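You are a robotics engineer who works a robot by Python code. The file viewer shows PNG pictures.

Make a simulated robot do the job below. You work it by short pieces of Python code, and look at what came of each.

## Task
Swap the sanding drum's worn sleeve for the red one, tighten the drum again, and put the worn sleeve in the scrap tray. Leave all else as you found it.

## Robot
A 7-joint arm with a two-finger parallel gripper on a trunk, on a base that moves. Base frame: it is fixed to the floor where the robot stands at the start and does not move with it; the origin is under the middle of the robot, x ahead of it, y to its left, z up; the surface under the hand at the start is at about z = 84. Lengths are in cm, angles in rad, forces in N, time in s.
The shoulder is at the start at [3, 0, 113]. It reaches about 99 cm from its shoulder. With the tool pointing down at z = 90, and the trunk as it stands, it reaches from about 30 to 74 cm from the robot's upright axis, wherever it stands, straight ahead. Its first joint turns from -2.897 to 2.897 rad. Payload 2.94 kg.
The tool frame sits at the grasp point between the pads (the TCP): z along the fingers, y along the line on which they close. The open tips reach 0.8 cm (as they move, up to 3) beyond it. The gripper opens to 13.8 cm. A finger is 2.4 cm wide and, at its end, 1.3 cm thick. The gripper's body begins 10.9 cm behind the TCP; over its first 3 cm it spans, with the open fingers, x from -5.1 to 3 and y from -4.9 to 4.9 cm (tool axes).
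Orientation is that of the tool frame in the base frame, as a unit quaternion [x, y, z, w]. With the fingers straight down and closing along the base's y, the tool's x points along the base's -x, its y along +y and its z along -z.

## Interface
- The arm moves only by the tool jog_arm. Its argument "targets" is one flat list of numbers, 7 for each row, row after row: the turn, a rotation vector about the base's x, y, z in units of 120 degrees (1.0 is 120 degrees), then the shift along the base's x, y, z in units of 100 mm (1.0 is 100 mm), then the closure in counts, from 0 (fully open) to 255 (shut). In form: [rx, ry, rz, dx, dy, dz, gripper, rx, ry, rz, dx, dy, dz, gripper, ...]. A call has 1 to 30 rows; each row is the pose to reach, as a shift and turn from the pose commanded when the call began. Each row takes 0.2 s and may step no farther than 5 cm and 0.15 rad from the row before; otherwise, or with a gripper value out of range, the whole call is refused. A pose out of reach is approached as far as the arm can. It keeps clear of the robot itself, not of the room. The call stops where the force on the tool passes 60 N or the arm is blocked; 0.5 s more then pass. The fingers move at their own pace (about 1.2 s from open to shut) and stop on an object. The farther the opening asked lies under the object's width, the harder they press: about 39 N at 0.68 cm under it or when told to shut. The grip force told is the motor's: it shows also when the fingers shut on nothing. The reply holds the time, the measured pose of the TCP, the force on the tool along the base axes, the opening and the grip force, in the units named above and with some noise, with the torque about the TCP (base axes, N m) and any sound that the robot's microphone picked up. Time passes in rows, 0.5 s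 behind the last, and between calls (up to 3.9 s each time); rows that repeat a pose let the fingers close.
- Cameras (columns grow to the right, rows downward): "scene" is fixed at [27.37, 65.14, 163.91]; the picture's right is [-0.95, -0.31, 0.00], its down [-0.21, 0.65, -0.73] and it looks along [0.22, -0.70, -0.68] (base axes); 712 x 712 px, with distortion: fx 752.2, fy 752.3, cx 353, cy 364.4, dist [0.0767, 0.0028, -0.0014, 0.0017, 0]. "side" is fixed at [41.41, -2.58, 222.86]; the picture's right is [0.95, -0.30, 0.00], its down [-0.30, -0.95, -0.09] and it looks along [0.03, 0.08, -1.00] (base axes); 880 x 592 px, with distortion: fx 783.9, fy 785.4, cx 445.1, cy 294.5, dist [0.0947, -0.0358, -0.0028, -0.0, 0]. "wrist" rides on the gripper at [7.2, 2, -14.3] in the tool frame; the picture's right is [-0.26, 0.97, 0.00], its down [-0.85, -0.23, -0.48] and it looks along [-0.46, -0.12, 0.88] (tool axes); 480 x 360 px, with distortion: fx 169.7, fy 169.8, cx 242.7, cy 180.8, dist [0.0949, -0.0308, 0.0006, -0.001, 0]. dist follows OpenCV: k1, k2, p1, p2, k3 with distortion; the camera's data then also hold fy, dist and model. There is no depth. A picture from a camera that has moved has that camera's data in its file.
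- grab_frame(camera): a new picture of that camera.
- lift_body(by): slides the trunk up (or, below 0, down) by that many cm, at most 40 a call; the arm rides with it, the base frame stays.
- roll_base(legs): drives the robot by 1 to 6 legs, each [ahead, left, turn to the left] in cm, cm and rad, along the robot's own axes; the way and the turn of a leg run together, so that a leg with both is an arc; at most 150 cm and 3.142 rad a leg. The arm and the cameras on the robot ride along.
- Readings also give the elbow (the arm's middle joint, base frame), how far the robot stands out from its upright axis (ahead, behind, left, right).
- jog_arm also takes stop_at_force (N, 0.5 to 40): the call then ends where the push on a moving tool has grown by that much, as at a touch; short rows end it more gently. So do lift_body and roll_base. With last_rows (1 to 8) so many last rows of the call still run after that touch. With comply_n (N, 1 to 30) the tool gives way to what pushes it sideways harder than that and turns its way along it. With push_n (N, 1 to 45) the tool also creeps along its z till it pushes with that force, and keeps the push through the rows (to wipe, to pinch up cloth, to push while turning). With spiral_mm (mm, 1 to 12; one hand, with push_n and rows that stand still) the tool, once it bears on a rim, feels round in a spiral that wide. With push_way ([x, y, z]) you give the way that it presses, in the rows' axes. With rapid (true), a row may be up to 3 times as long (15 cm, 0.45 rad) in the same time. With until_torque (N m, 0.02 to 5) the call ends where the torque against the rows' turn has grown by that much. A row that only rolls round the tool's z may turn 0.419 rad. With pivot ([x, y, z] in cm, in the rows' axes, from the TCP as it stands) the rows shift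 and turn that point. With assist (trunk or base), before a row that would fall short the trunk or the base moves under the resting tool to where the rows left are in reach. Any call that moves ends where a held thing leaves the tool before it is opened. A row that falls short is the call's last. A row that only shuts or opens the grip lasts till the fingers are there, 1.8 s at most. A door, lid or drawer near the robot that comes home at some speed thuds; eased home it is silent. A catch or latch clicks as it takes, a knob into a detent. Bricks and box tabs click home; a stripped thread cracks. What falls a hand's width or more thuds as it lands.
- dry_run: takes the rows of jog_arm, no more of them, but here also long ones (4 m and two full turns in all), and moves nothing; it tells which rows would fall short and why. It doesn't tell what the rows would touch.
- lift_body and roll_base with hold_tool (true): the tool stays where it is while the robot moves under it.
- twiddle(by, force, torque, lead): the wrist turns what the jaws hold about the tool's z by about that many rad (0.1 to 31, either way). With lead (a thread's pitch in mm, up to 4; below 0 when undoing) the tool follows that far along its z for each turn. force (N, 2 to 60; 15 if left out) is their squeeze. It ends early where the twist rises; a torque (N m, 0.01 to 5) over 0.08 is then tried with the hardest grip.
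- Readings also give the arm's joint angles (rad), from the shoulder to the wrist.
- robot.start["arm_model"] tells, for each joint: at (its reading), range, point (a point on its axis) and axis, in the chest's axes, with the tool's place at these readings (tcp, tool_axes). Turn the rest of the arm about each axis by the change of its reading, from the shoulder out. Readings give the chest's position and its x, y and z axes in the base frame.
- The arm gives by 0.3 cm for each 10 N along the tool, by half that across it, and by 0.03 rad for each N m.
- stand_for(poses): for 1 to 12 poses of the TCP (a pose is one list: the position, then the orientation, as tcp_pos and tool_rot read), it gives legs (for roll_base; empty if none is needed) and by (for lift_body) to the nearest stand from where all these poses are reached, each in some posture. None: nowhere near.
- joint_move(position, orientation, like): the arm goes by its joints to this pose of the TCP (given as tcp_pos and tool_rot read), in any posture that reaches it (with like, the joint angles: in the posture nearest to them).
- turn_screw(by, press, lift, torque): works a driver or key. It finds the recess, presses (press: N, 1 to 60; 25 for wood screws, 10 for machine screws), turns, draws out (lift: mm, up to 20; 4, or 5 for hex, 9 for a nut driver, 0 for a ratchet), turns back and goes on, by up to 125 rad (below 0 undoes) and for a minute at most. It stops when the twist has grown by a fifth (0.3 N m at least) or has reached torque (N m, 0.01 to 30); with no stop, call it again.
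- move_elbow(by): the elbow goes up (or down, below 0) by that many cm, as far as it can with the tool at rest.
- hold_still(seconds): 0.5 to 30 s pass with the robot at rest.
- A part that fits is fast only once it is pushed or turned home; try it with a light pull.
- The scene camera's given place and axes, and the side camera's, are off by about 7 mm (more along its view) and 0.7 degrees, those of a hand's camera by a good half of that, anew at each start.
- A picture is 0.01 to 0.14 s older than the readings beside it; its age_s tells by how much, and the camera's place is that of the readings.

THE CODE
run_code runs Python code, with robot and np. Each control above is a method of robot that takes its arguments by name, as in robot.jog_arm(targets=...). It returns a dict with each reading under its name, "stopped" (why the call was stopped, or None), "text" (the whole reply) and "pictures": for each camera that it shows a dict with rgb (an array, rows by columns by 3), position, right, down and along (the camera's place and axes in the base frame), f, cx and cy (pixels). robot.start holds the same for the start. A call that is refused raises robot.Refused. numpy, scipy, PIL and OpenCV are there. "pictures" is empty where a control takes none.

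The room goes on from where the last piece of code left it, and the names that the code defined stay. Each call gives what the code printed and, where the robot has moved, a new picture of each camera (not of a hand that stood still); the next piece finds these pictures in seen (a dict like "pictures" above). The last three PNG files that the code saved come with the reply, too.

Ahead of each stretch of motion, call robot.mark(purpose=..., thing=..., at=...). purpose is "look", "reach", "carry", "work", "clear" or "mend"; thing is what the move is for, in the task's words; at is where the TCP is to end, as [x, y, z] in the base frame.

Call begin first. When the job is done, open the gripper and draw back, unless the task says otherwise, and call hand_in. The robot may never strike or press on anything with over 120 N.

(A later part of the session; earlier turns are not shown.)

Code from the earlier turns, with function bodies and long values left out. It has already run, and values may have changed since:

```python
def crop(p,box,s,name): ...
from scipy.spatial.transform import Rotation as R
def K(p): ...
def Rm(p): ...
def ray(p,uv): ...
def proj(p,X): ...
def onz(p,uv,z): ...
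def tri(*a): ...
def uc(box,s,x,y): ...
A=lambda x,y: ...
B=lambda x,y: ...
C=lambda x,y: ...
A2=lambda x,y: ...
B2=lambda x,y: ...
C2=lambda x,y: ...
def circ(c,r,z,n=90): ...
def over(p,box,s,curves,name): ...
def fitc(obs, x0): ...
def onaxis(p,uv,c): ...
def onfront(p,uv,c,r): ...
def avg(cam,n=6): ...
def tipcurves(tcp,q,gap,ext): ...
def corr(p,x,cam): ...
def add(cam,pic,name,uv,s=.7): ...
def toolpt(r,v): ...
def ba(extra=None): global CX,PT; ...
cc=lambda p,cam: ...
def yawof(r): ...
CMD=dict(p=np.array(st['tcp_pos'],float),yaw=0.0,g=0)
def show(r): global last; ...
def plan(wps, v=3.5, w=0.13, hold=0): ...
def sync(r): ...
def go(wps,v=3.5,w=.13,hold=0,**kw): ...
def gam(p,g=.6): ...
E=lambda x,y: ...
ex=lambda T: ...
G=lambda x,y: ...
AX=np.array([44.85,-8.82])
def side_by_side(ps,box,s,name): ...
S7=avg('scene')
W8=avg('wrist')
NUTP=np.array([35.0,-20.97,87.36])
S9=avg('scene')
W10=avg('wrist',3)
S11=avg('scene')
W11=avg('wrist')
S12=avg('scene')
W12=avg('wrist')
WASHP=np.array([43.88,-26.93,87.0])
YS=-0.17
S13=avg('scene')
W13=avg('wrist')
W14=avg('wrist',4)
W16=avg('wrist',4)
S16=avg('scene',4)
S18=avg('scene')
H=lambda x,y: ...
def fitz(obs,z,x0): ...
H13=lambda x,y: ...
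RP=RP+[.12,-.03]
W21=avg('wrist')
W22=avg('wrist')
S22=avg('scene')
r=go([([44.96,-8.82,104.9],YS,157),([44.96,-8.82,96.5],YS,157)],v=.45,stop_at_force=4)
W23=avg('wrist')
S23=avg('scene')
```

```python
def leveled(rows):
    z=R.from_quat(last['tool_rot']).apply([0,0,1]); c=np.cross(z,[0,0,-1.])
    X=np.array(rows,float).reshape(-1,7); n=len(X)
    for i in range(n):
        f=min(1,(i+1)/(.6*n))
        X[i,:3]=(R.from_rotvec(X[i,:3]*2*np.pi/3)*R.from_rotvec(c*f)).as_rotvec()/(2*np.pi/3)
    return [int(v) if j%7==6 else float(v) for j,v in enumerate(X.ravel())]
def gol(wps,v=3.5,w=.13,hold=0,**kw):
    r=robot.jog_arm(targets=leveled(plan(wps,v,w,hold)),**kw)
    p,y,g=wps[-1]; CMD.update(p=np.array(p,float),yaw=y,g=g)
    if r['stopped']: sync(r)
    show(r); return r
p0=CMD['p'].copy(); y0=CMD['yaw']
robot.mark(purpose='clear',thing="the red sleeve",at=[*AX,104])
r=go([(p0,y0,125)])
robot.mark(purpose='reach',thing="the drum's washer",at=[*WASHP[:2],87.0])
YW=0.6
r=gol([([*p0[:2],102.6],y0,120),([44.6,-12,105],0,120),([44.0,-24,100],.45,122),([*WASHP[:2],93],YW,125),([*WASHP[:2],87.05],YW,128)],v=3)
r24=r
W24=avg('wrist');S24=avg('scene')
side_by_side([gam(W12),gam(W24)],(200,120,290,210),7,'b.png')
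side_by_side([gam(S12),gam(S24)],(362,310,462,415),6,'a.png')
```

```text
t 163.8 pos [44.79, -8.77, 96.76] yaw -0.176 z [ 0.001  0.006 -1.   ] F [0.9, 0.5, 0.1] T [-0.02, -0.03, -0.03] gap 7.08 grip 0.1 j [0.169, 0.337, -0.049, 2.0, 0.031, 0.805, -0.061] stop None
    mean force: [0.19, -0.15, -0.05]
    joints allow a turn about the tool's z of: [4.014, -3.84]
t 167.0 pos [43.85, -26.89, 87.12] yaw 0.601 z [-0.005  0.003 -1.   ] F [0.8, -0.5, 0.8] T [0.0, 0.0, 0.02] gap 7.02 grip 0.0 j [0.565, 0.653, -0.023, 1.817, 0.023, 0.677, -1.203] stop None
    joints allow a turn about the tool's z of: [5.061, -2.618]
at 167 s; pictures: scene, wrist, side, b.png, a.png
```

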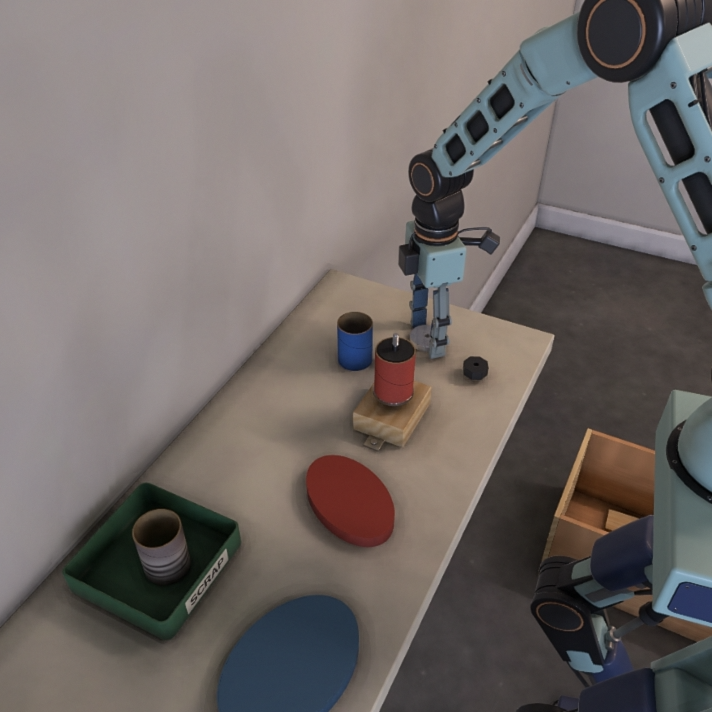

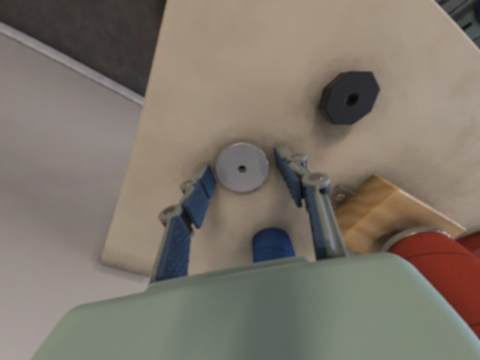

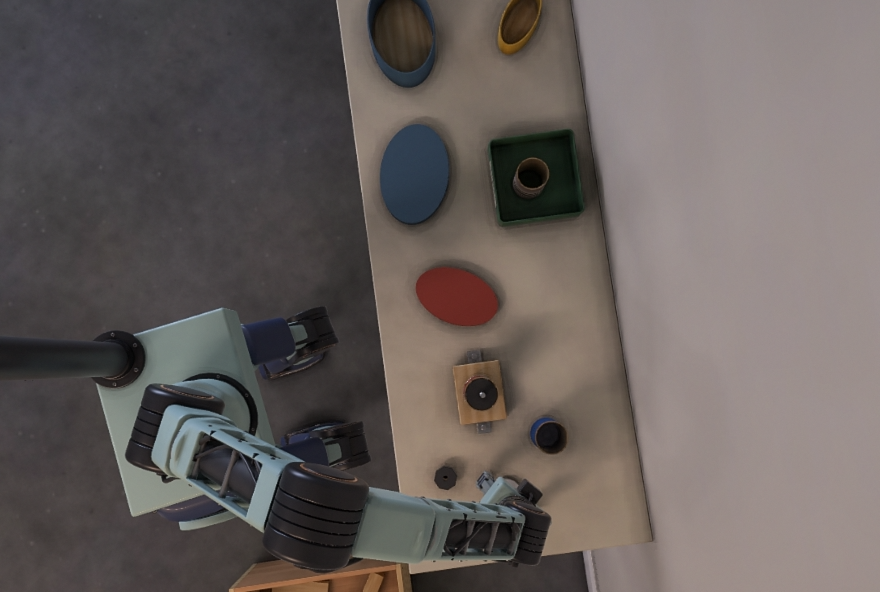

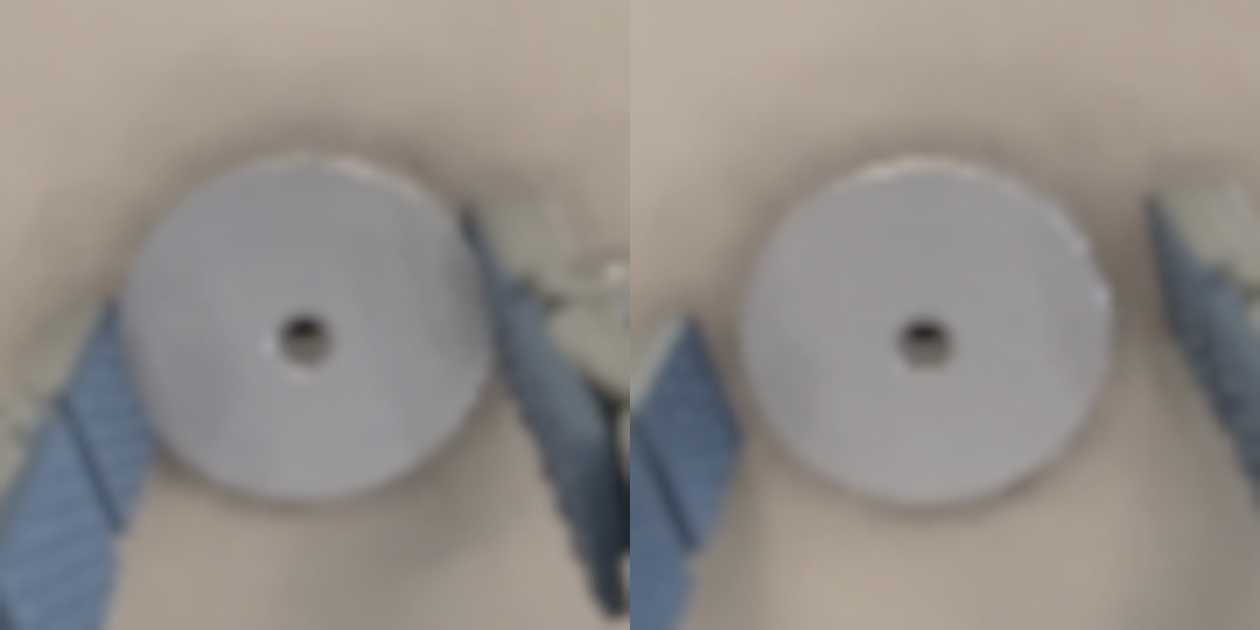

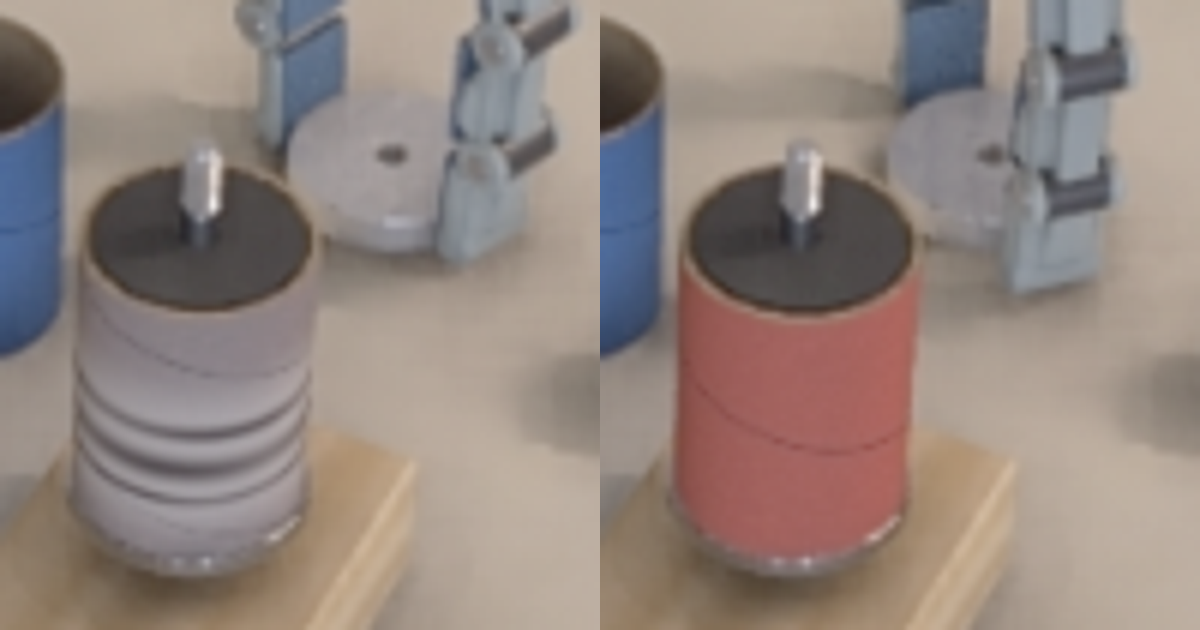

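```python
r=go([(CMD['p'].copy(),YW,190)],hold=1)
robot.mark(purpose='carry',thing="the drum's washer",at=[*AX,100.2])
r=go([([43.9,-26.5,93],YW,190),([44.2,-20,103],YW,190),([44.7,-11,105.5],YW,190),([44.85,-8.85,104.6],YW,190),([44.85,-8.85,103.1],YW,190)],v=3)
r25=r
W25=avg('wrist');S25=avg('scene')
side_by_side([gam(W11),gam(W25)],(200,115,290,210),7,'b.png')
side_by_side([gam(S11),gam(S25)],(362,295,432,375),9,'a.png')
```

```text
t 168.1 pos [43.91, -26.86, 87.13] yaw 0.601 z [-0.005  0.003 -1.   ] F [-0.5, 0.8, 0.1] T [-0.02, 0.03, 0.02] gap 5.41 grip 37.1 j [0.564, 0.649, -0.023, 1.817, 0.023, 0.677, -1.201] stop None
    mean force: [-0.1, 0.14, -0.24]
    joints allow a turn about the tool's z of: [5.061, -2.618]
t 170.9 pos [45.03, -8.8, 103.14] yaw 0.601 z [-0.005  0.003 -1.   ] F [-0.4, -0.3, -0.2] T [-0.01, 0.03, -0.02] gap 5.41 grip 37.7 j [0.274, 0.244, 0.075, 1.922, -0.019, 0.981, -0.792] stop None
    joints allow a turn about the tool's z of: [4.014, -2.269]
at 171 s; pictures: scene, wrist, side, b.png, a.png
```

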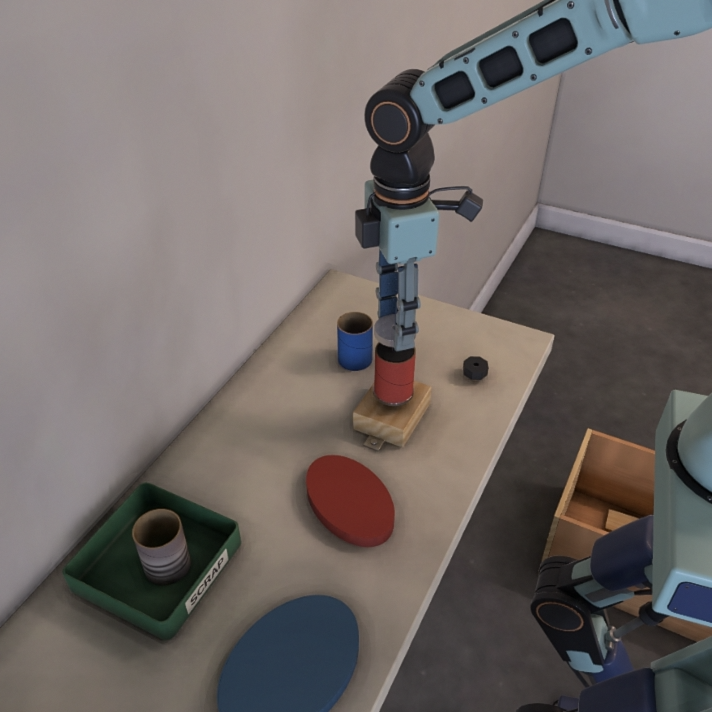

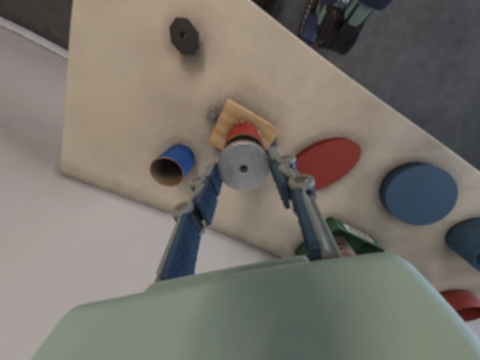

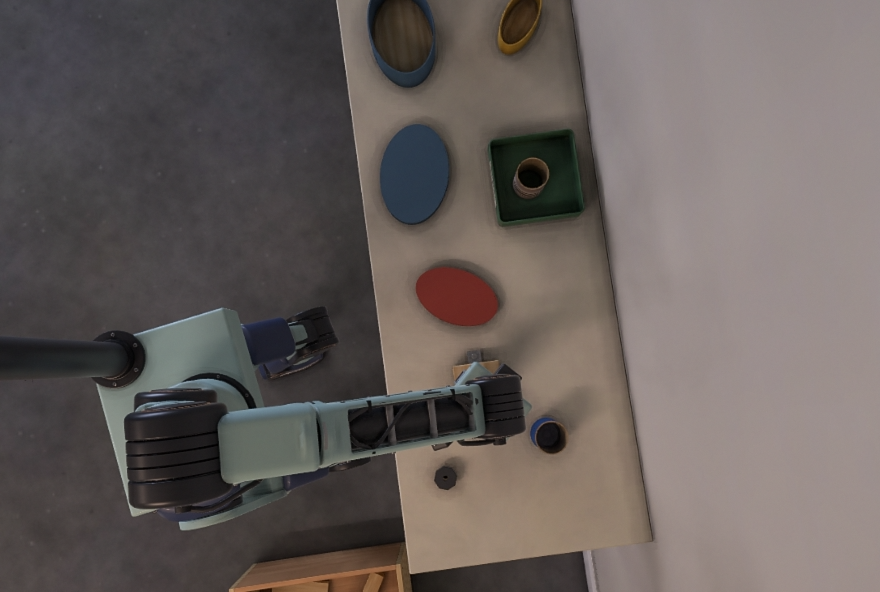

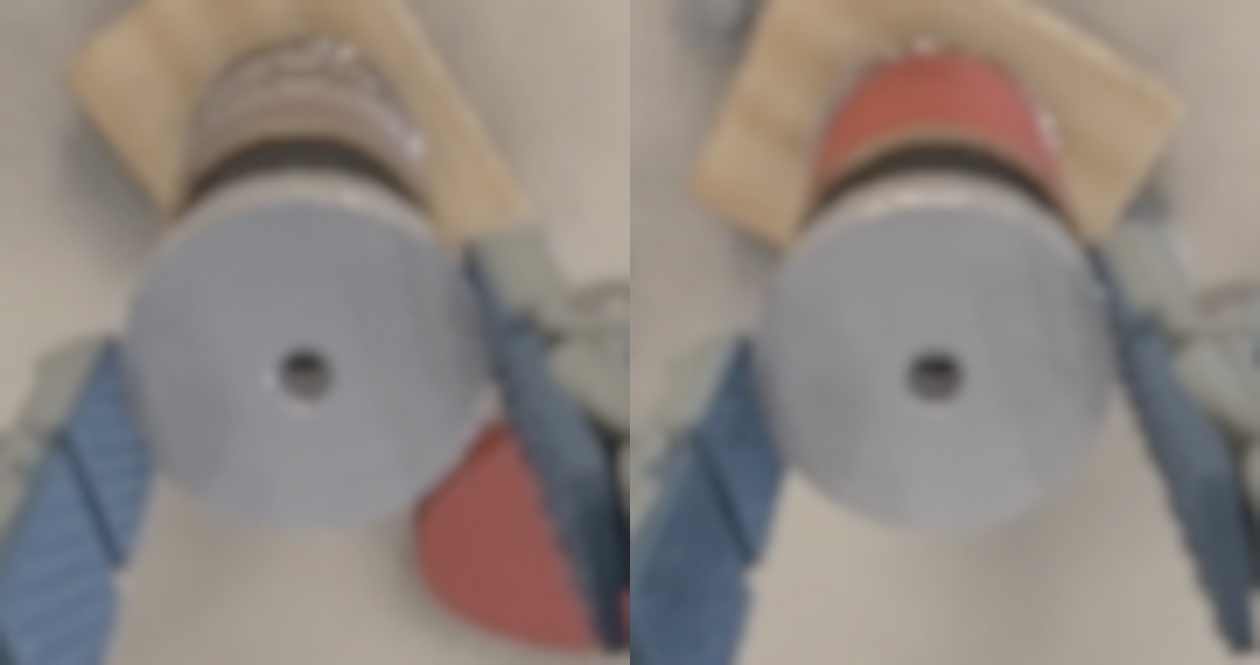

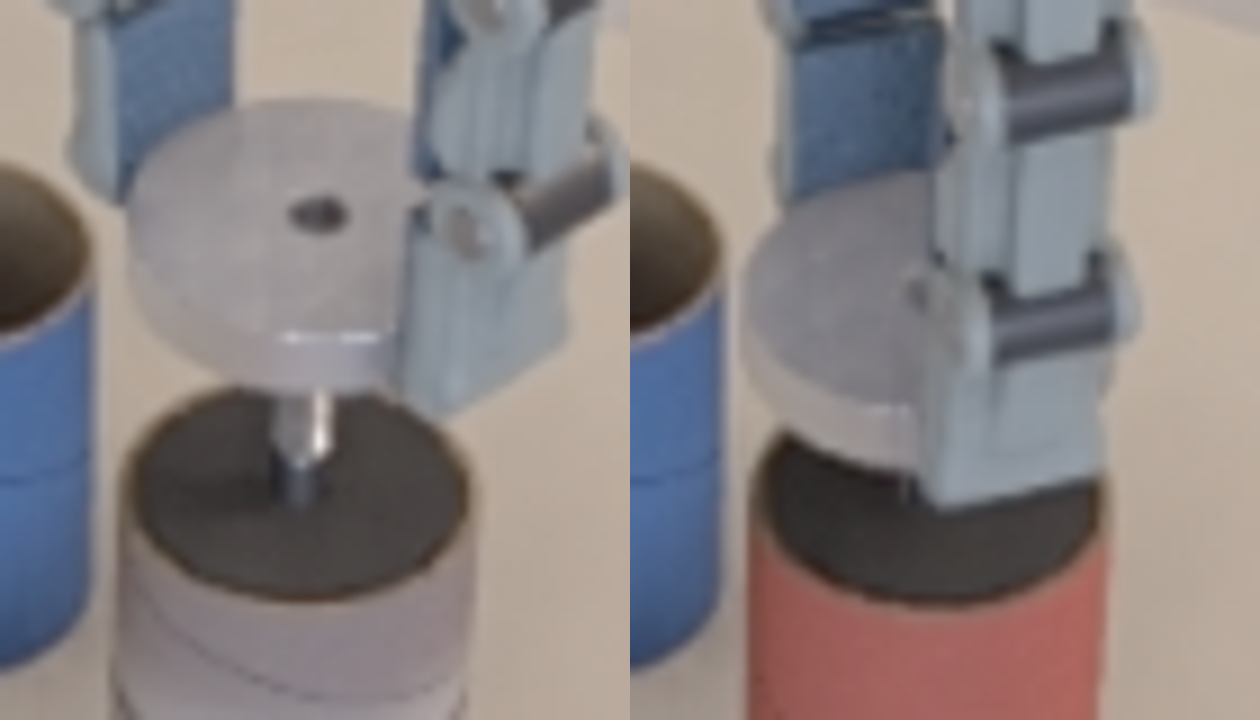

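```python
r=go([([44.72,-8.87,102.8],YW,190),([44.72,-8.87,99.7],YW,190)],v=.25,stop_at_force=4)
r26=r
W26=avg('wrist');S26=avg('scene')
side_by_side([gam(W10),gam(W26)],(200,115,290,210),7,'b.png')
side_by_side([gam(S9),gam(S26)],(362,310,432,390),9,'a.png')
```

```text
t 173.6 pos [44.8, -8.71, 101.26] yaw 0.601 z [-0.001  0.004 -1.   ] F [-1.1, -0.1, 1.1] T [0.01, 0.01, 0.01] gap 5.41 grip 37.2 j [0.272, 0.269, 0.073, 1.95, -0.021, 0.929, -0.791] stop stopped in row 11: the force on the tool changed by as much as was asked; the commanded pose now lies on the row's line, as far along as the tool got
    joints allow a turn about the tool's z of: [4.014, -3.142]
    stopped in row 11: the force on the tool changed by as much as was asked; the commanded pose now lies on the row's line, as far along as the tool got
at 174 s; pictures: scene, wrist, side, b.png, a.png
```

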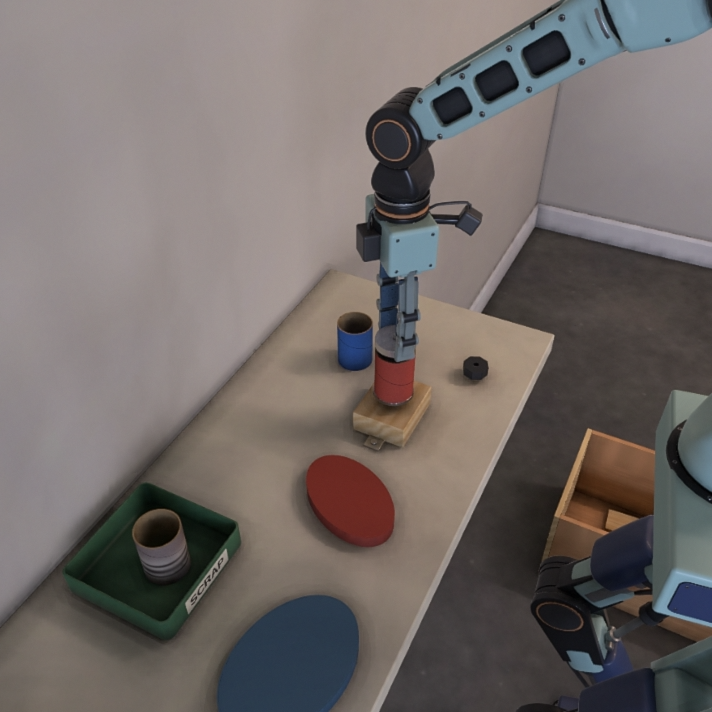

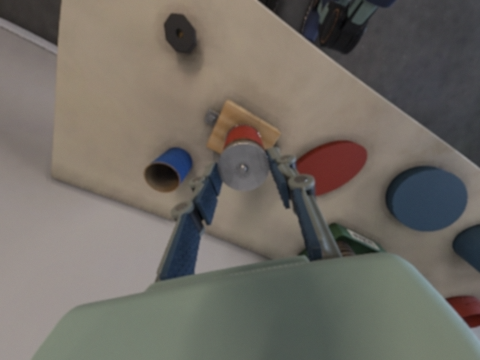

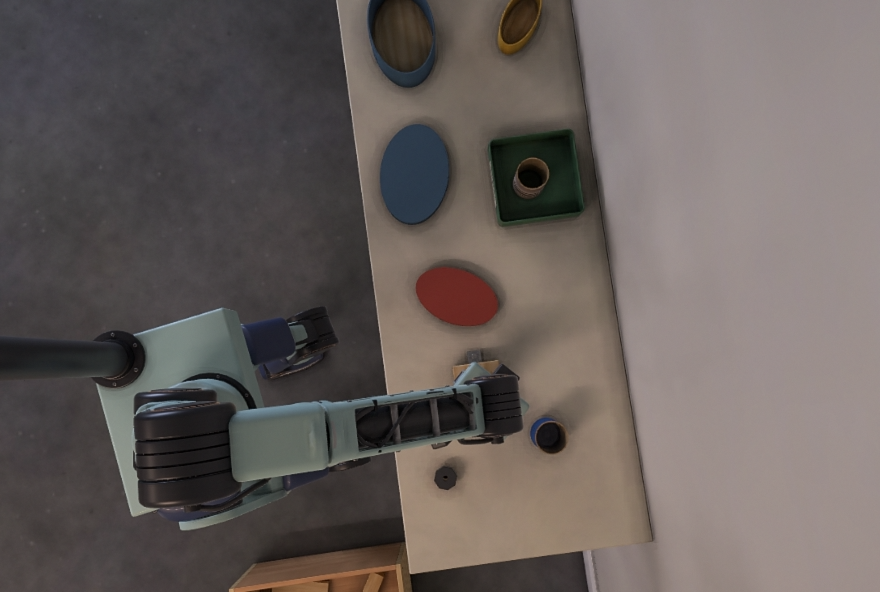

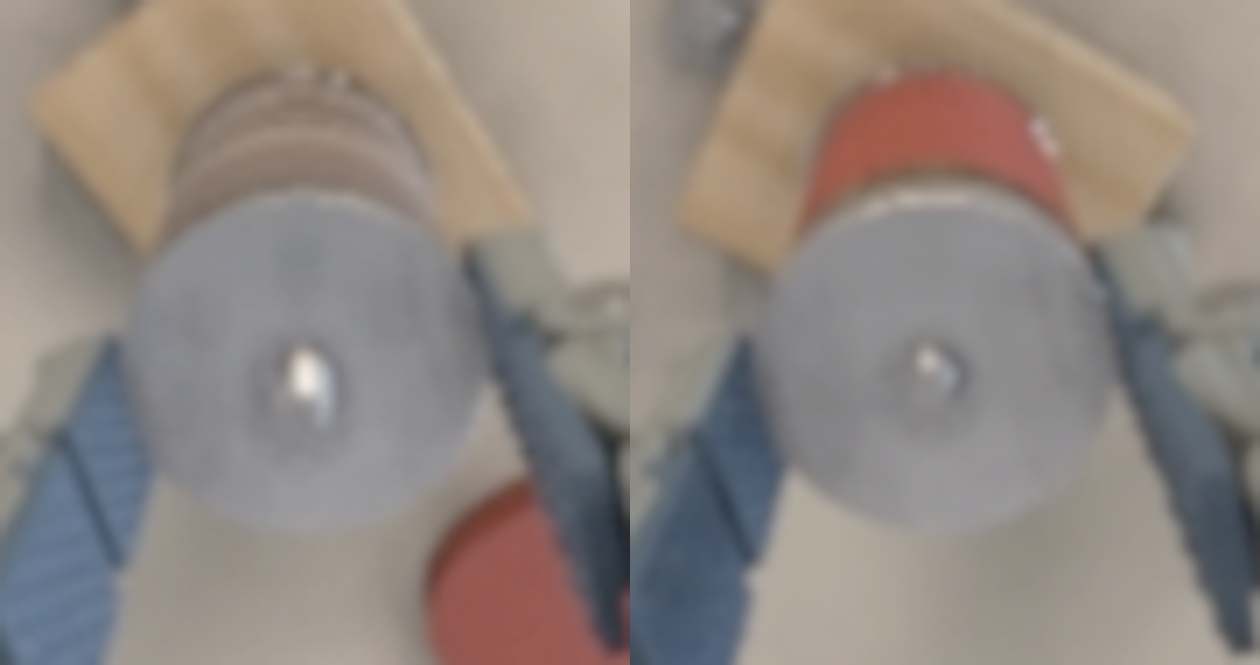

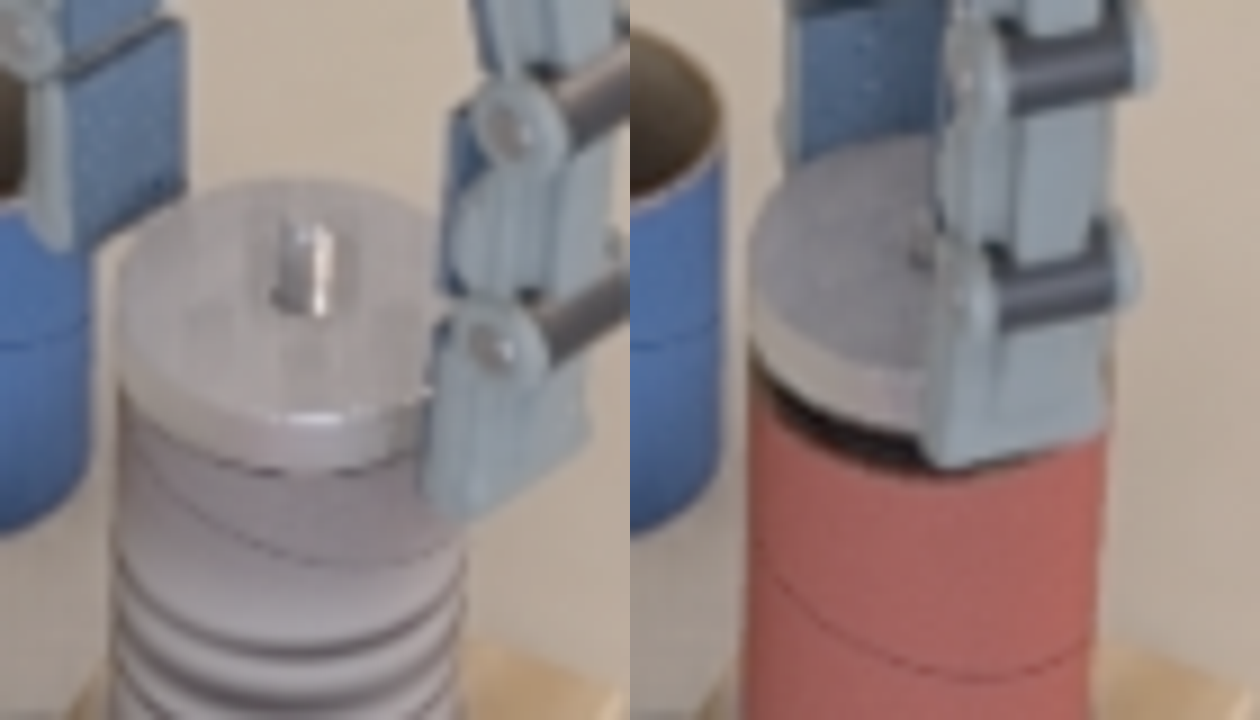

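```python
r=go([([44.83,-8.76,101.0],YW,190),([44.83,-8.76,99.8],YW,190)],v=.2,stop_at_force=10)
r27=r
W27=avg('wrist');S27=avg('scene')
side_by_side([gam(W10),gam(W27)],(200,115,290,210),7,'b.png')
side_by_side([gam(S9),gam(S27)],(362,310,432,390),9,'a.png')
```

```text
t 175.1 pos [44.88, -8.91, 101.22] yaw 0.601 z [-0.004  0.005 -1.   ] F [-0.8, -0.3, -0.2] T [0.01, 0.03, 0.0] gap 5.41 grip 37.1 j [0.274, 0.271, 0.073, 1.948, -0.021, 0.929, -0.792] stop stopped in row 5: the force on the tool changed by as much as was asked; the commanded pose now lies on the row's line, as far along as the tool got
    joints allow a turn about the tool's z of: [4.014, -3.142]
    stopped in row 5: the force on the tool changed by as much as was asked; the commanded pose now lies on the row's line, as far along as the tool got
at 175 s; pictures: scene, wrist, side, b.png, a.png
```

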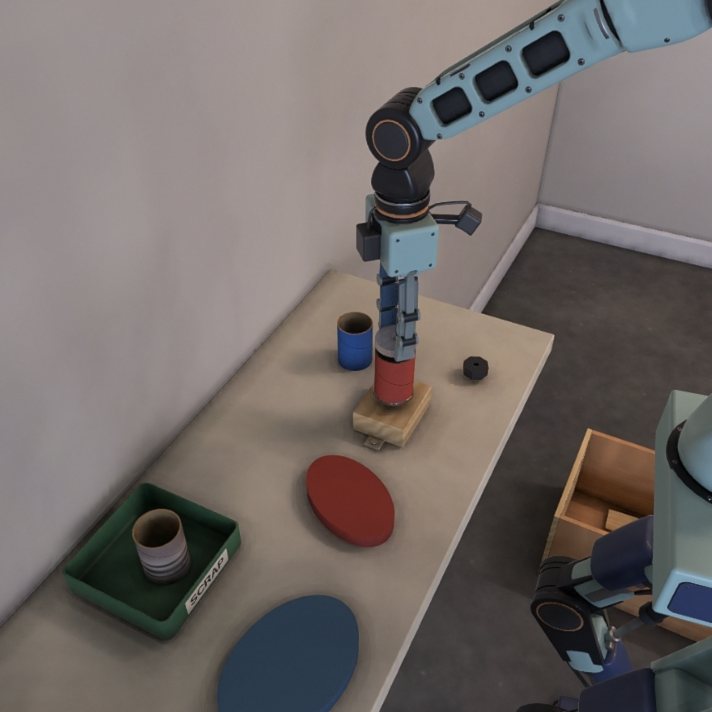

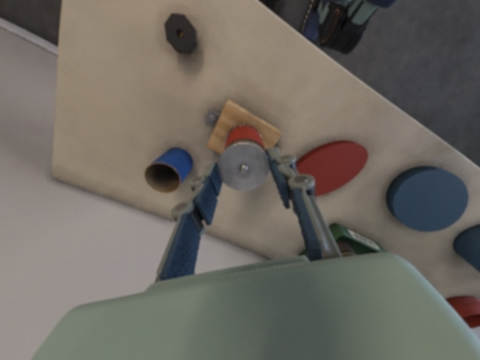

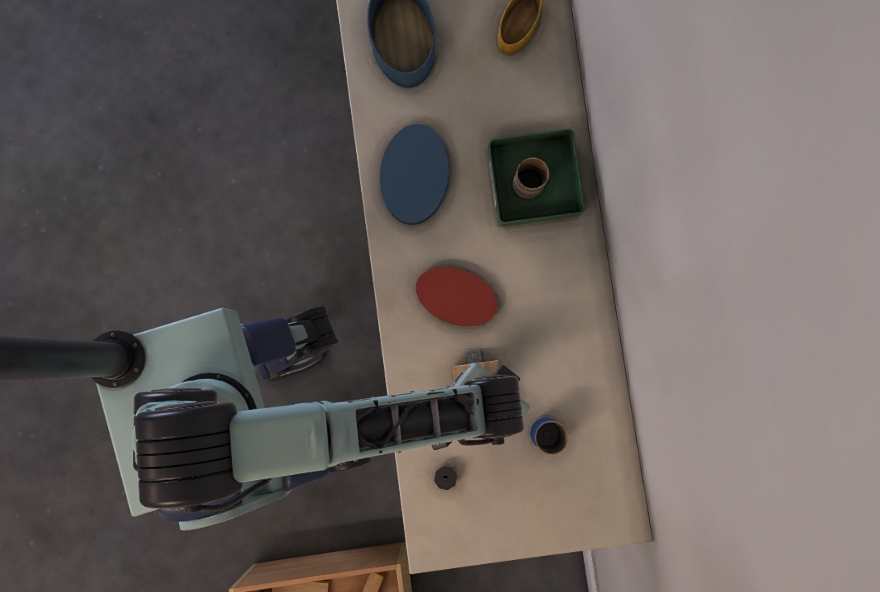

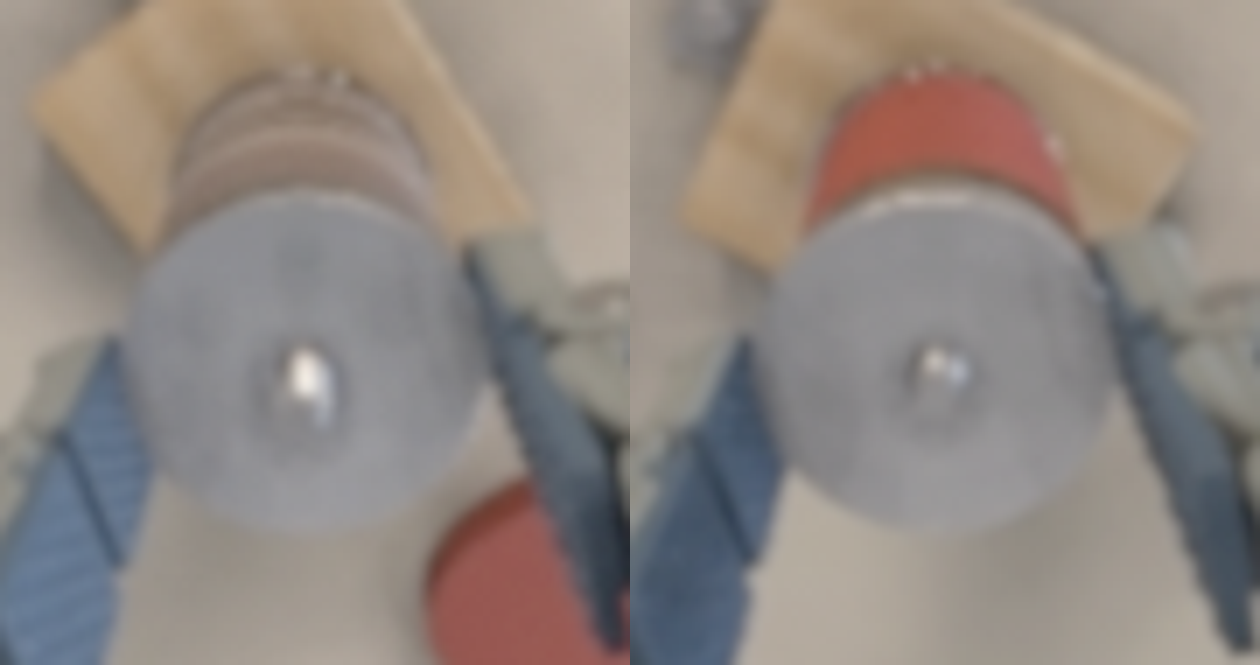

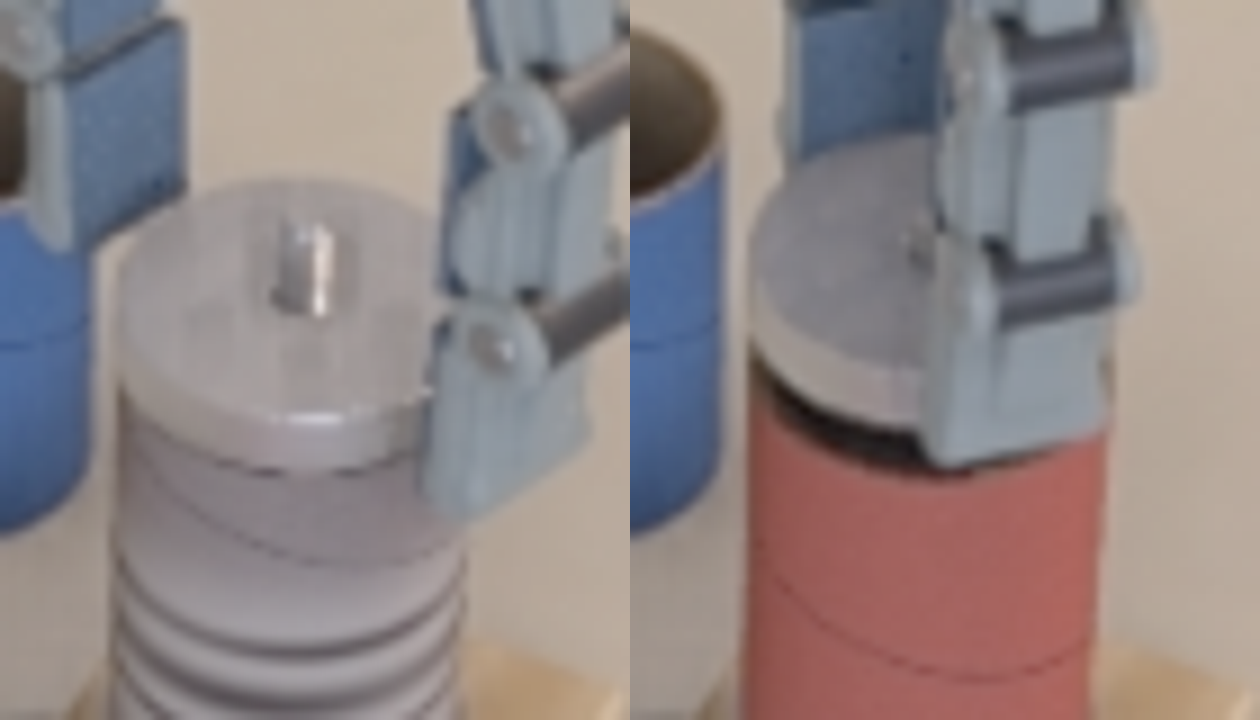

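```python
def stretch(p,box):
    q=dict(p); a=p['rgb'].astype(float); c=a[box[1]:box[3],box[0]:box[2]]; lo,hi=np.percentile(c,[.5,99.5])
    q['rgb']=(np.clip((a-lo)/(hi-lo),0,1)**.8*255).astype('uint8'); return q
bx=(233,158,255,182)
W27=avg('wrist',12)
side_by_side([stretch(p,bx) for p in (W25,W26,W27,W10)],bx,16,'a.png')
bx=(386,328,406,356)
side_by_side([stretch(p,bx) for p in (S12,S18,S24,S7)],bx,18,'b.png')
bx=(231,165,257,200)
side_by_side([stretch(gam(p),bx) for p in (W13,W14,W23)],bx,16,'c.png')
```

```text
at 175 s; pictures: a.png, b.png, c.png
```

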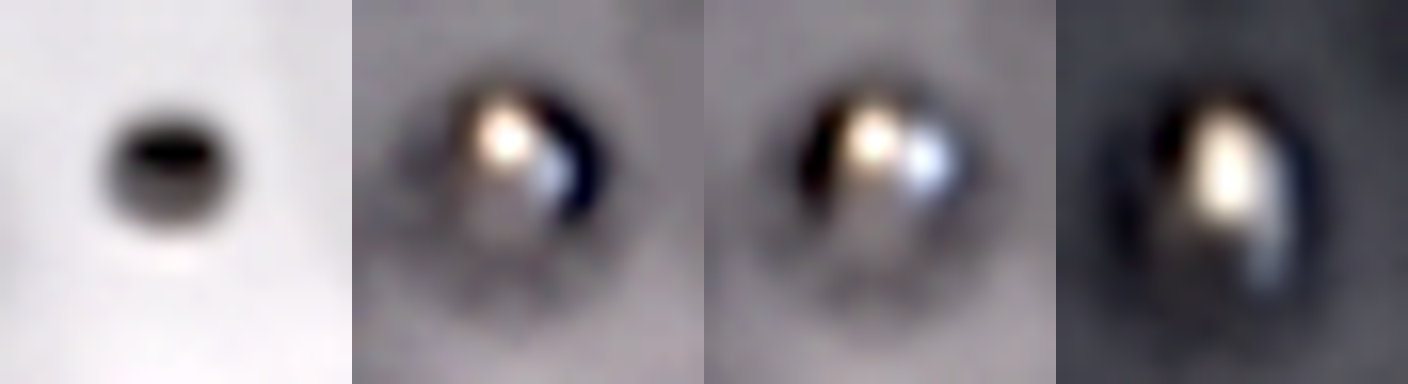

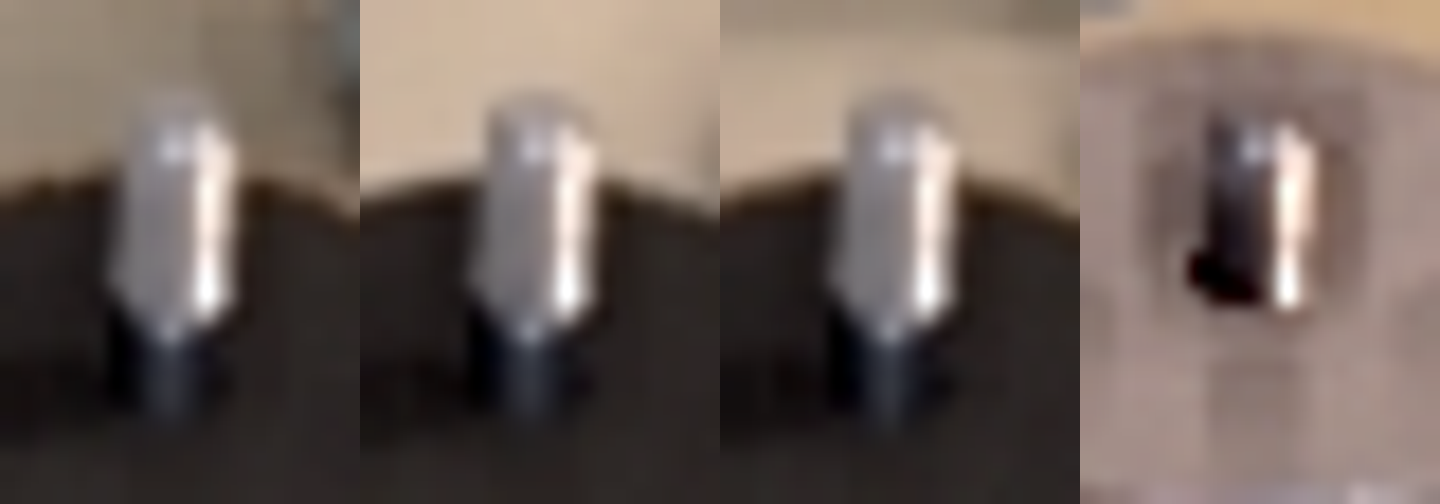

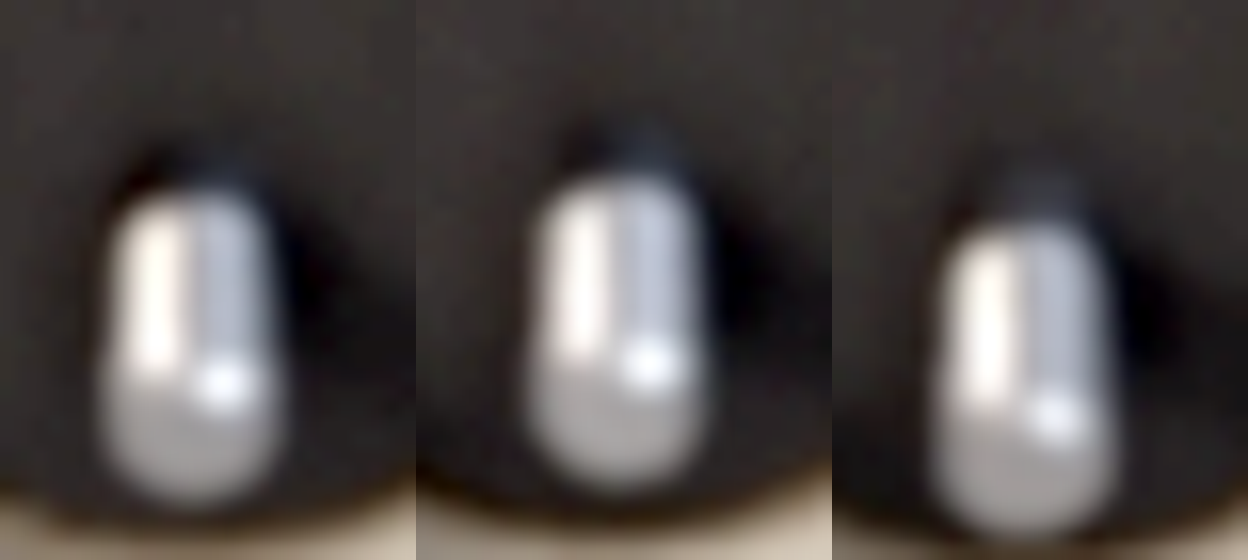

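```python
robot.mark(purpose='work',thing="the drum's washer (seat it)",at=[*AX,100.2])
r=robot.jog_arm(targets=[0,0,0,0,0,0,190]*5,push_n=8,spiral_mm=1.5); sync(r); show(r)
r28=r
W28=avg('wrist');S28=avg('scene')
side_by_side([gam(W10),gam(W28)],(200,115,290,210),7,'b.png')
side_by_side([gam(S9),gam(S28)],(362,310,432,390),9,'a.png')
```

```text
t 192.7 pos [44.88, -8.92, 100.28] yaw 0.620 z [ 0.004  0.001 -1.   ] F [4.0, 0.1, 7.6] T [0.04, 0.04, -0.01] gap 5.41 grip 37.5 j [0.274, 0.278, 0.073, 1.967, -0.023, 0.894, -0.812] stop None
    mean force: [-0.05, -0.48, 7.05]
    joints allow a turn about the tool's z of: [4.712, -3.142]
    the tool went since the first touch: [-0.03, 0.02, 0.0]
at 193 s; pictures: scene, wrist, side, b.png, a.png
```

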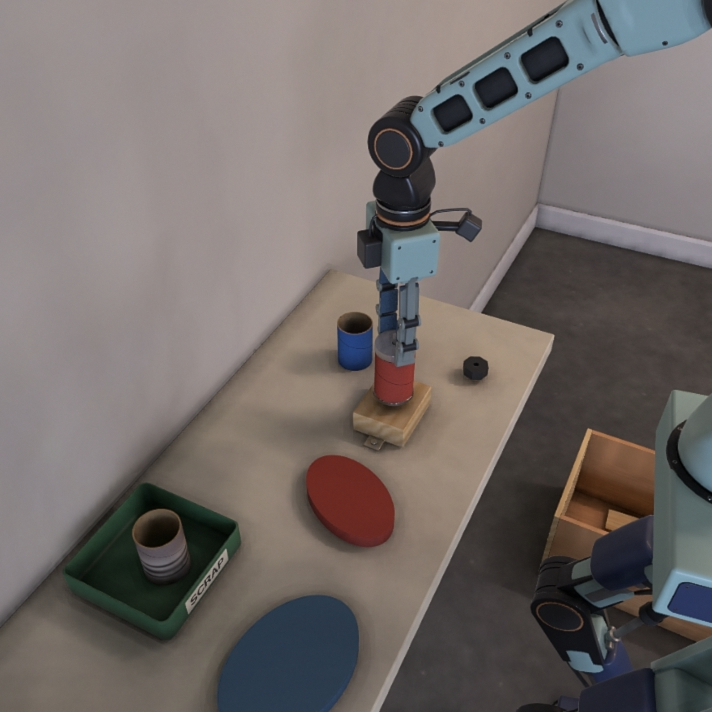

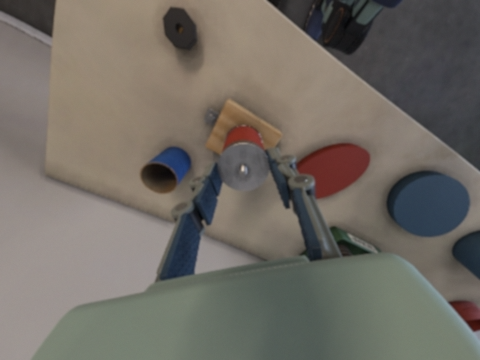

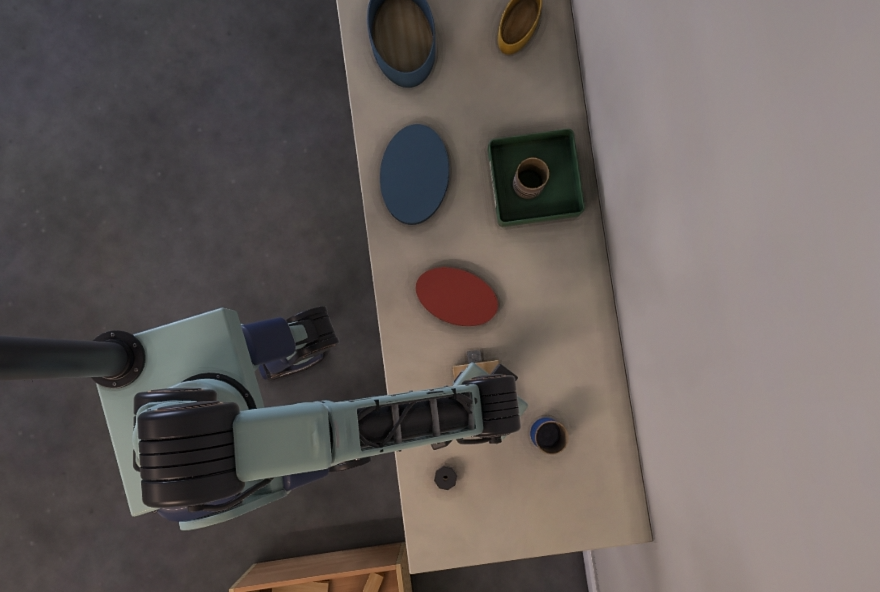

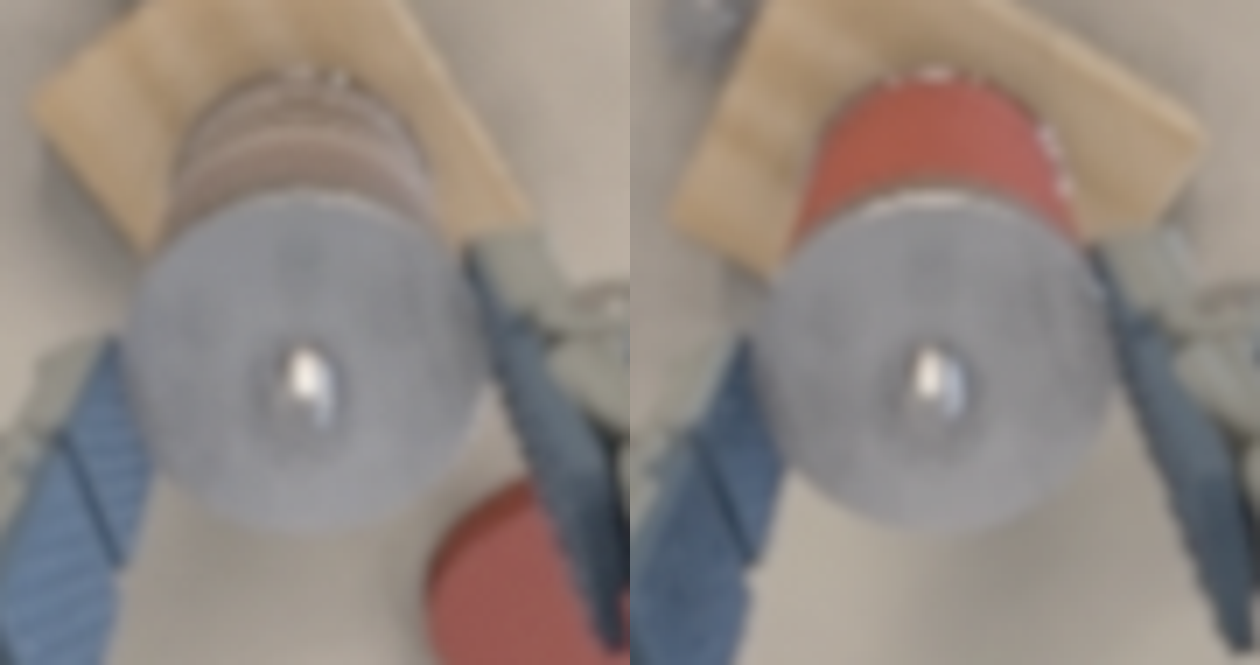

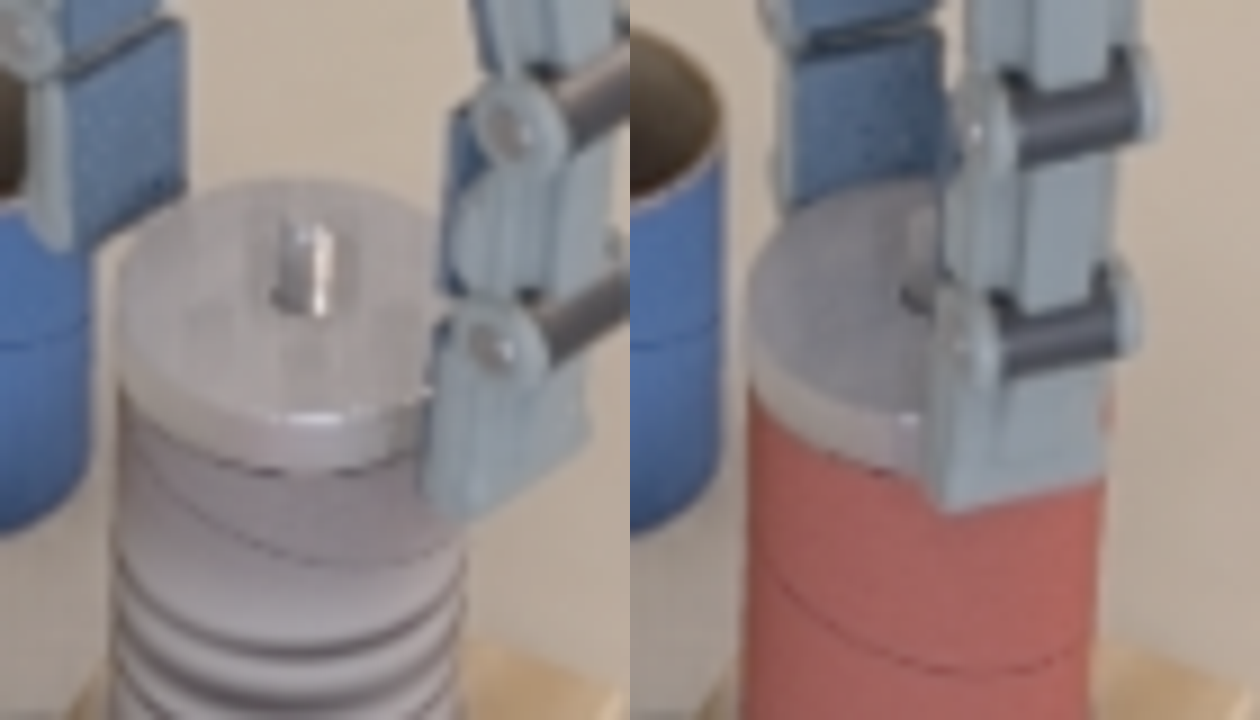

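```python
CMD['p']=CMD['p']+[-.04,0,-.2]
p0=CMD['p'].copy(); y0=CMD['yaw']
robot.mark(purpose='clear',thing="the drum's washer",at=[*AX,104])
r=go([(p0+[0,0,.2],y0,130)])
robot.mark(purpose='reach',thing="the drum's nut",at=[*NUTP])
r=gol([([*p0[:2],103.6],y0,130),([42,-12.5,104.5],.75,135),([36,-19.8,98],1.0,145),([*NUTP[:2],92],1.05,150),([*NUTP[:2],87.4],1.05,155)],v=3)
r29=r
W29=avg('wrist');S29=avg('scene')
side_by_side([gam(W8),gam(W29)],(200,120,290,210),7,'b.png')
side_by_side([gam(S7),gam(S29)],(362,320,432,415),8,'a.png')
```

```text
t 193.8 pos [44.75, -8.75, 100.21] yaw 0.603 z [ 0.002  0.001 -1.   ] F [0.9, -0.1, 0.6] T [0.03, 0.0, 0.03] gap 6.7 grip 0.1 j [0.272, 0.276, 0.072, 1.97, -0.021, 0.892, -0.794] stop None
    joints allow a turn about the tool's z of: [4.712, -3.142]
t 196.6 pos [34.78, -21.04, 87.22] yaw 1.038 z [-0.002 -0.001 -1.   ] F [-1.1, -0.7, -0.3] T [-0.02, -0.02, -0.02] gap 5.44 grip 0.0 j [0.576, 0.45, -0.007, 2.208, 0.002, 0.485, -1.62] stop None
    joints allow a turn about the tool's z of: [5.585, -2.443]
at 197 s; pictures: scene, wrist, side, b.png, a.png
```

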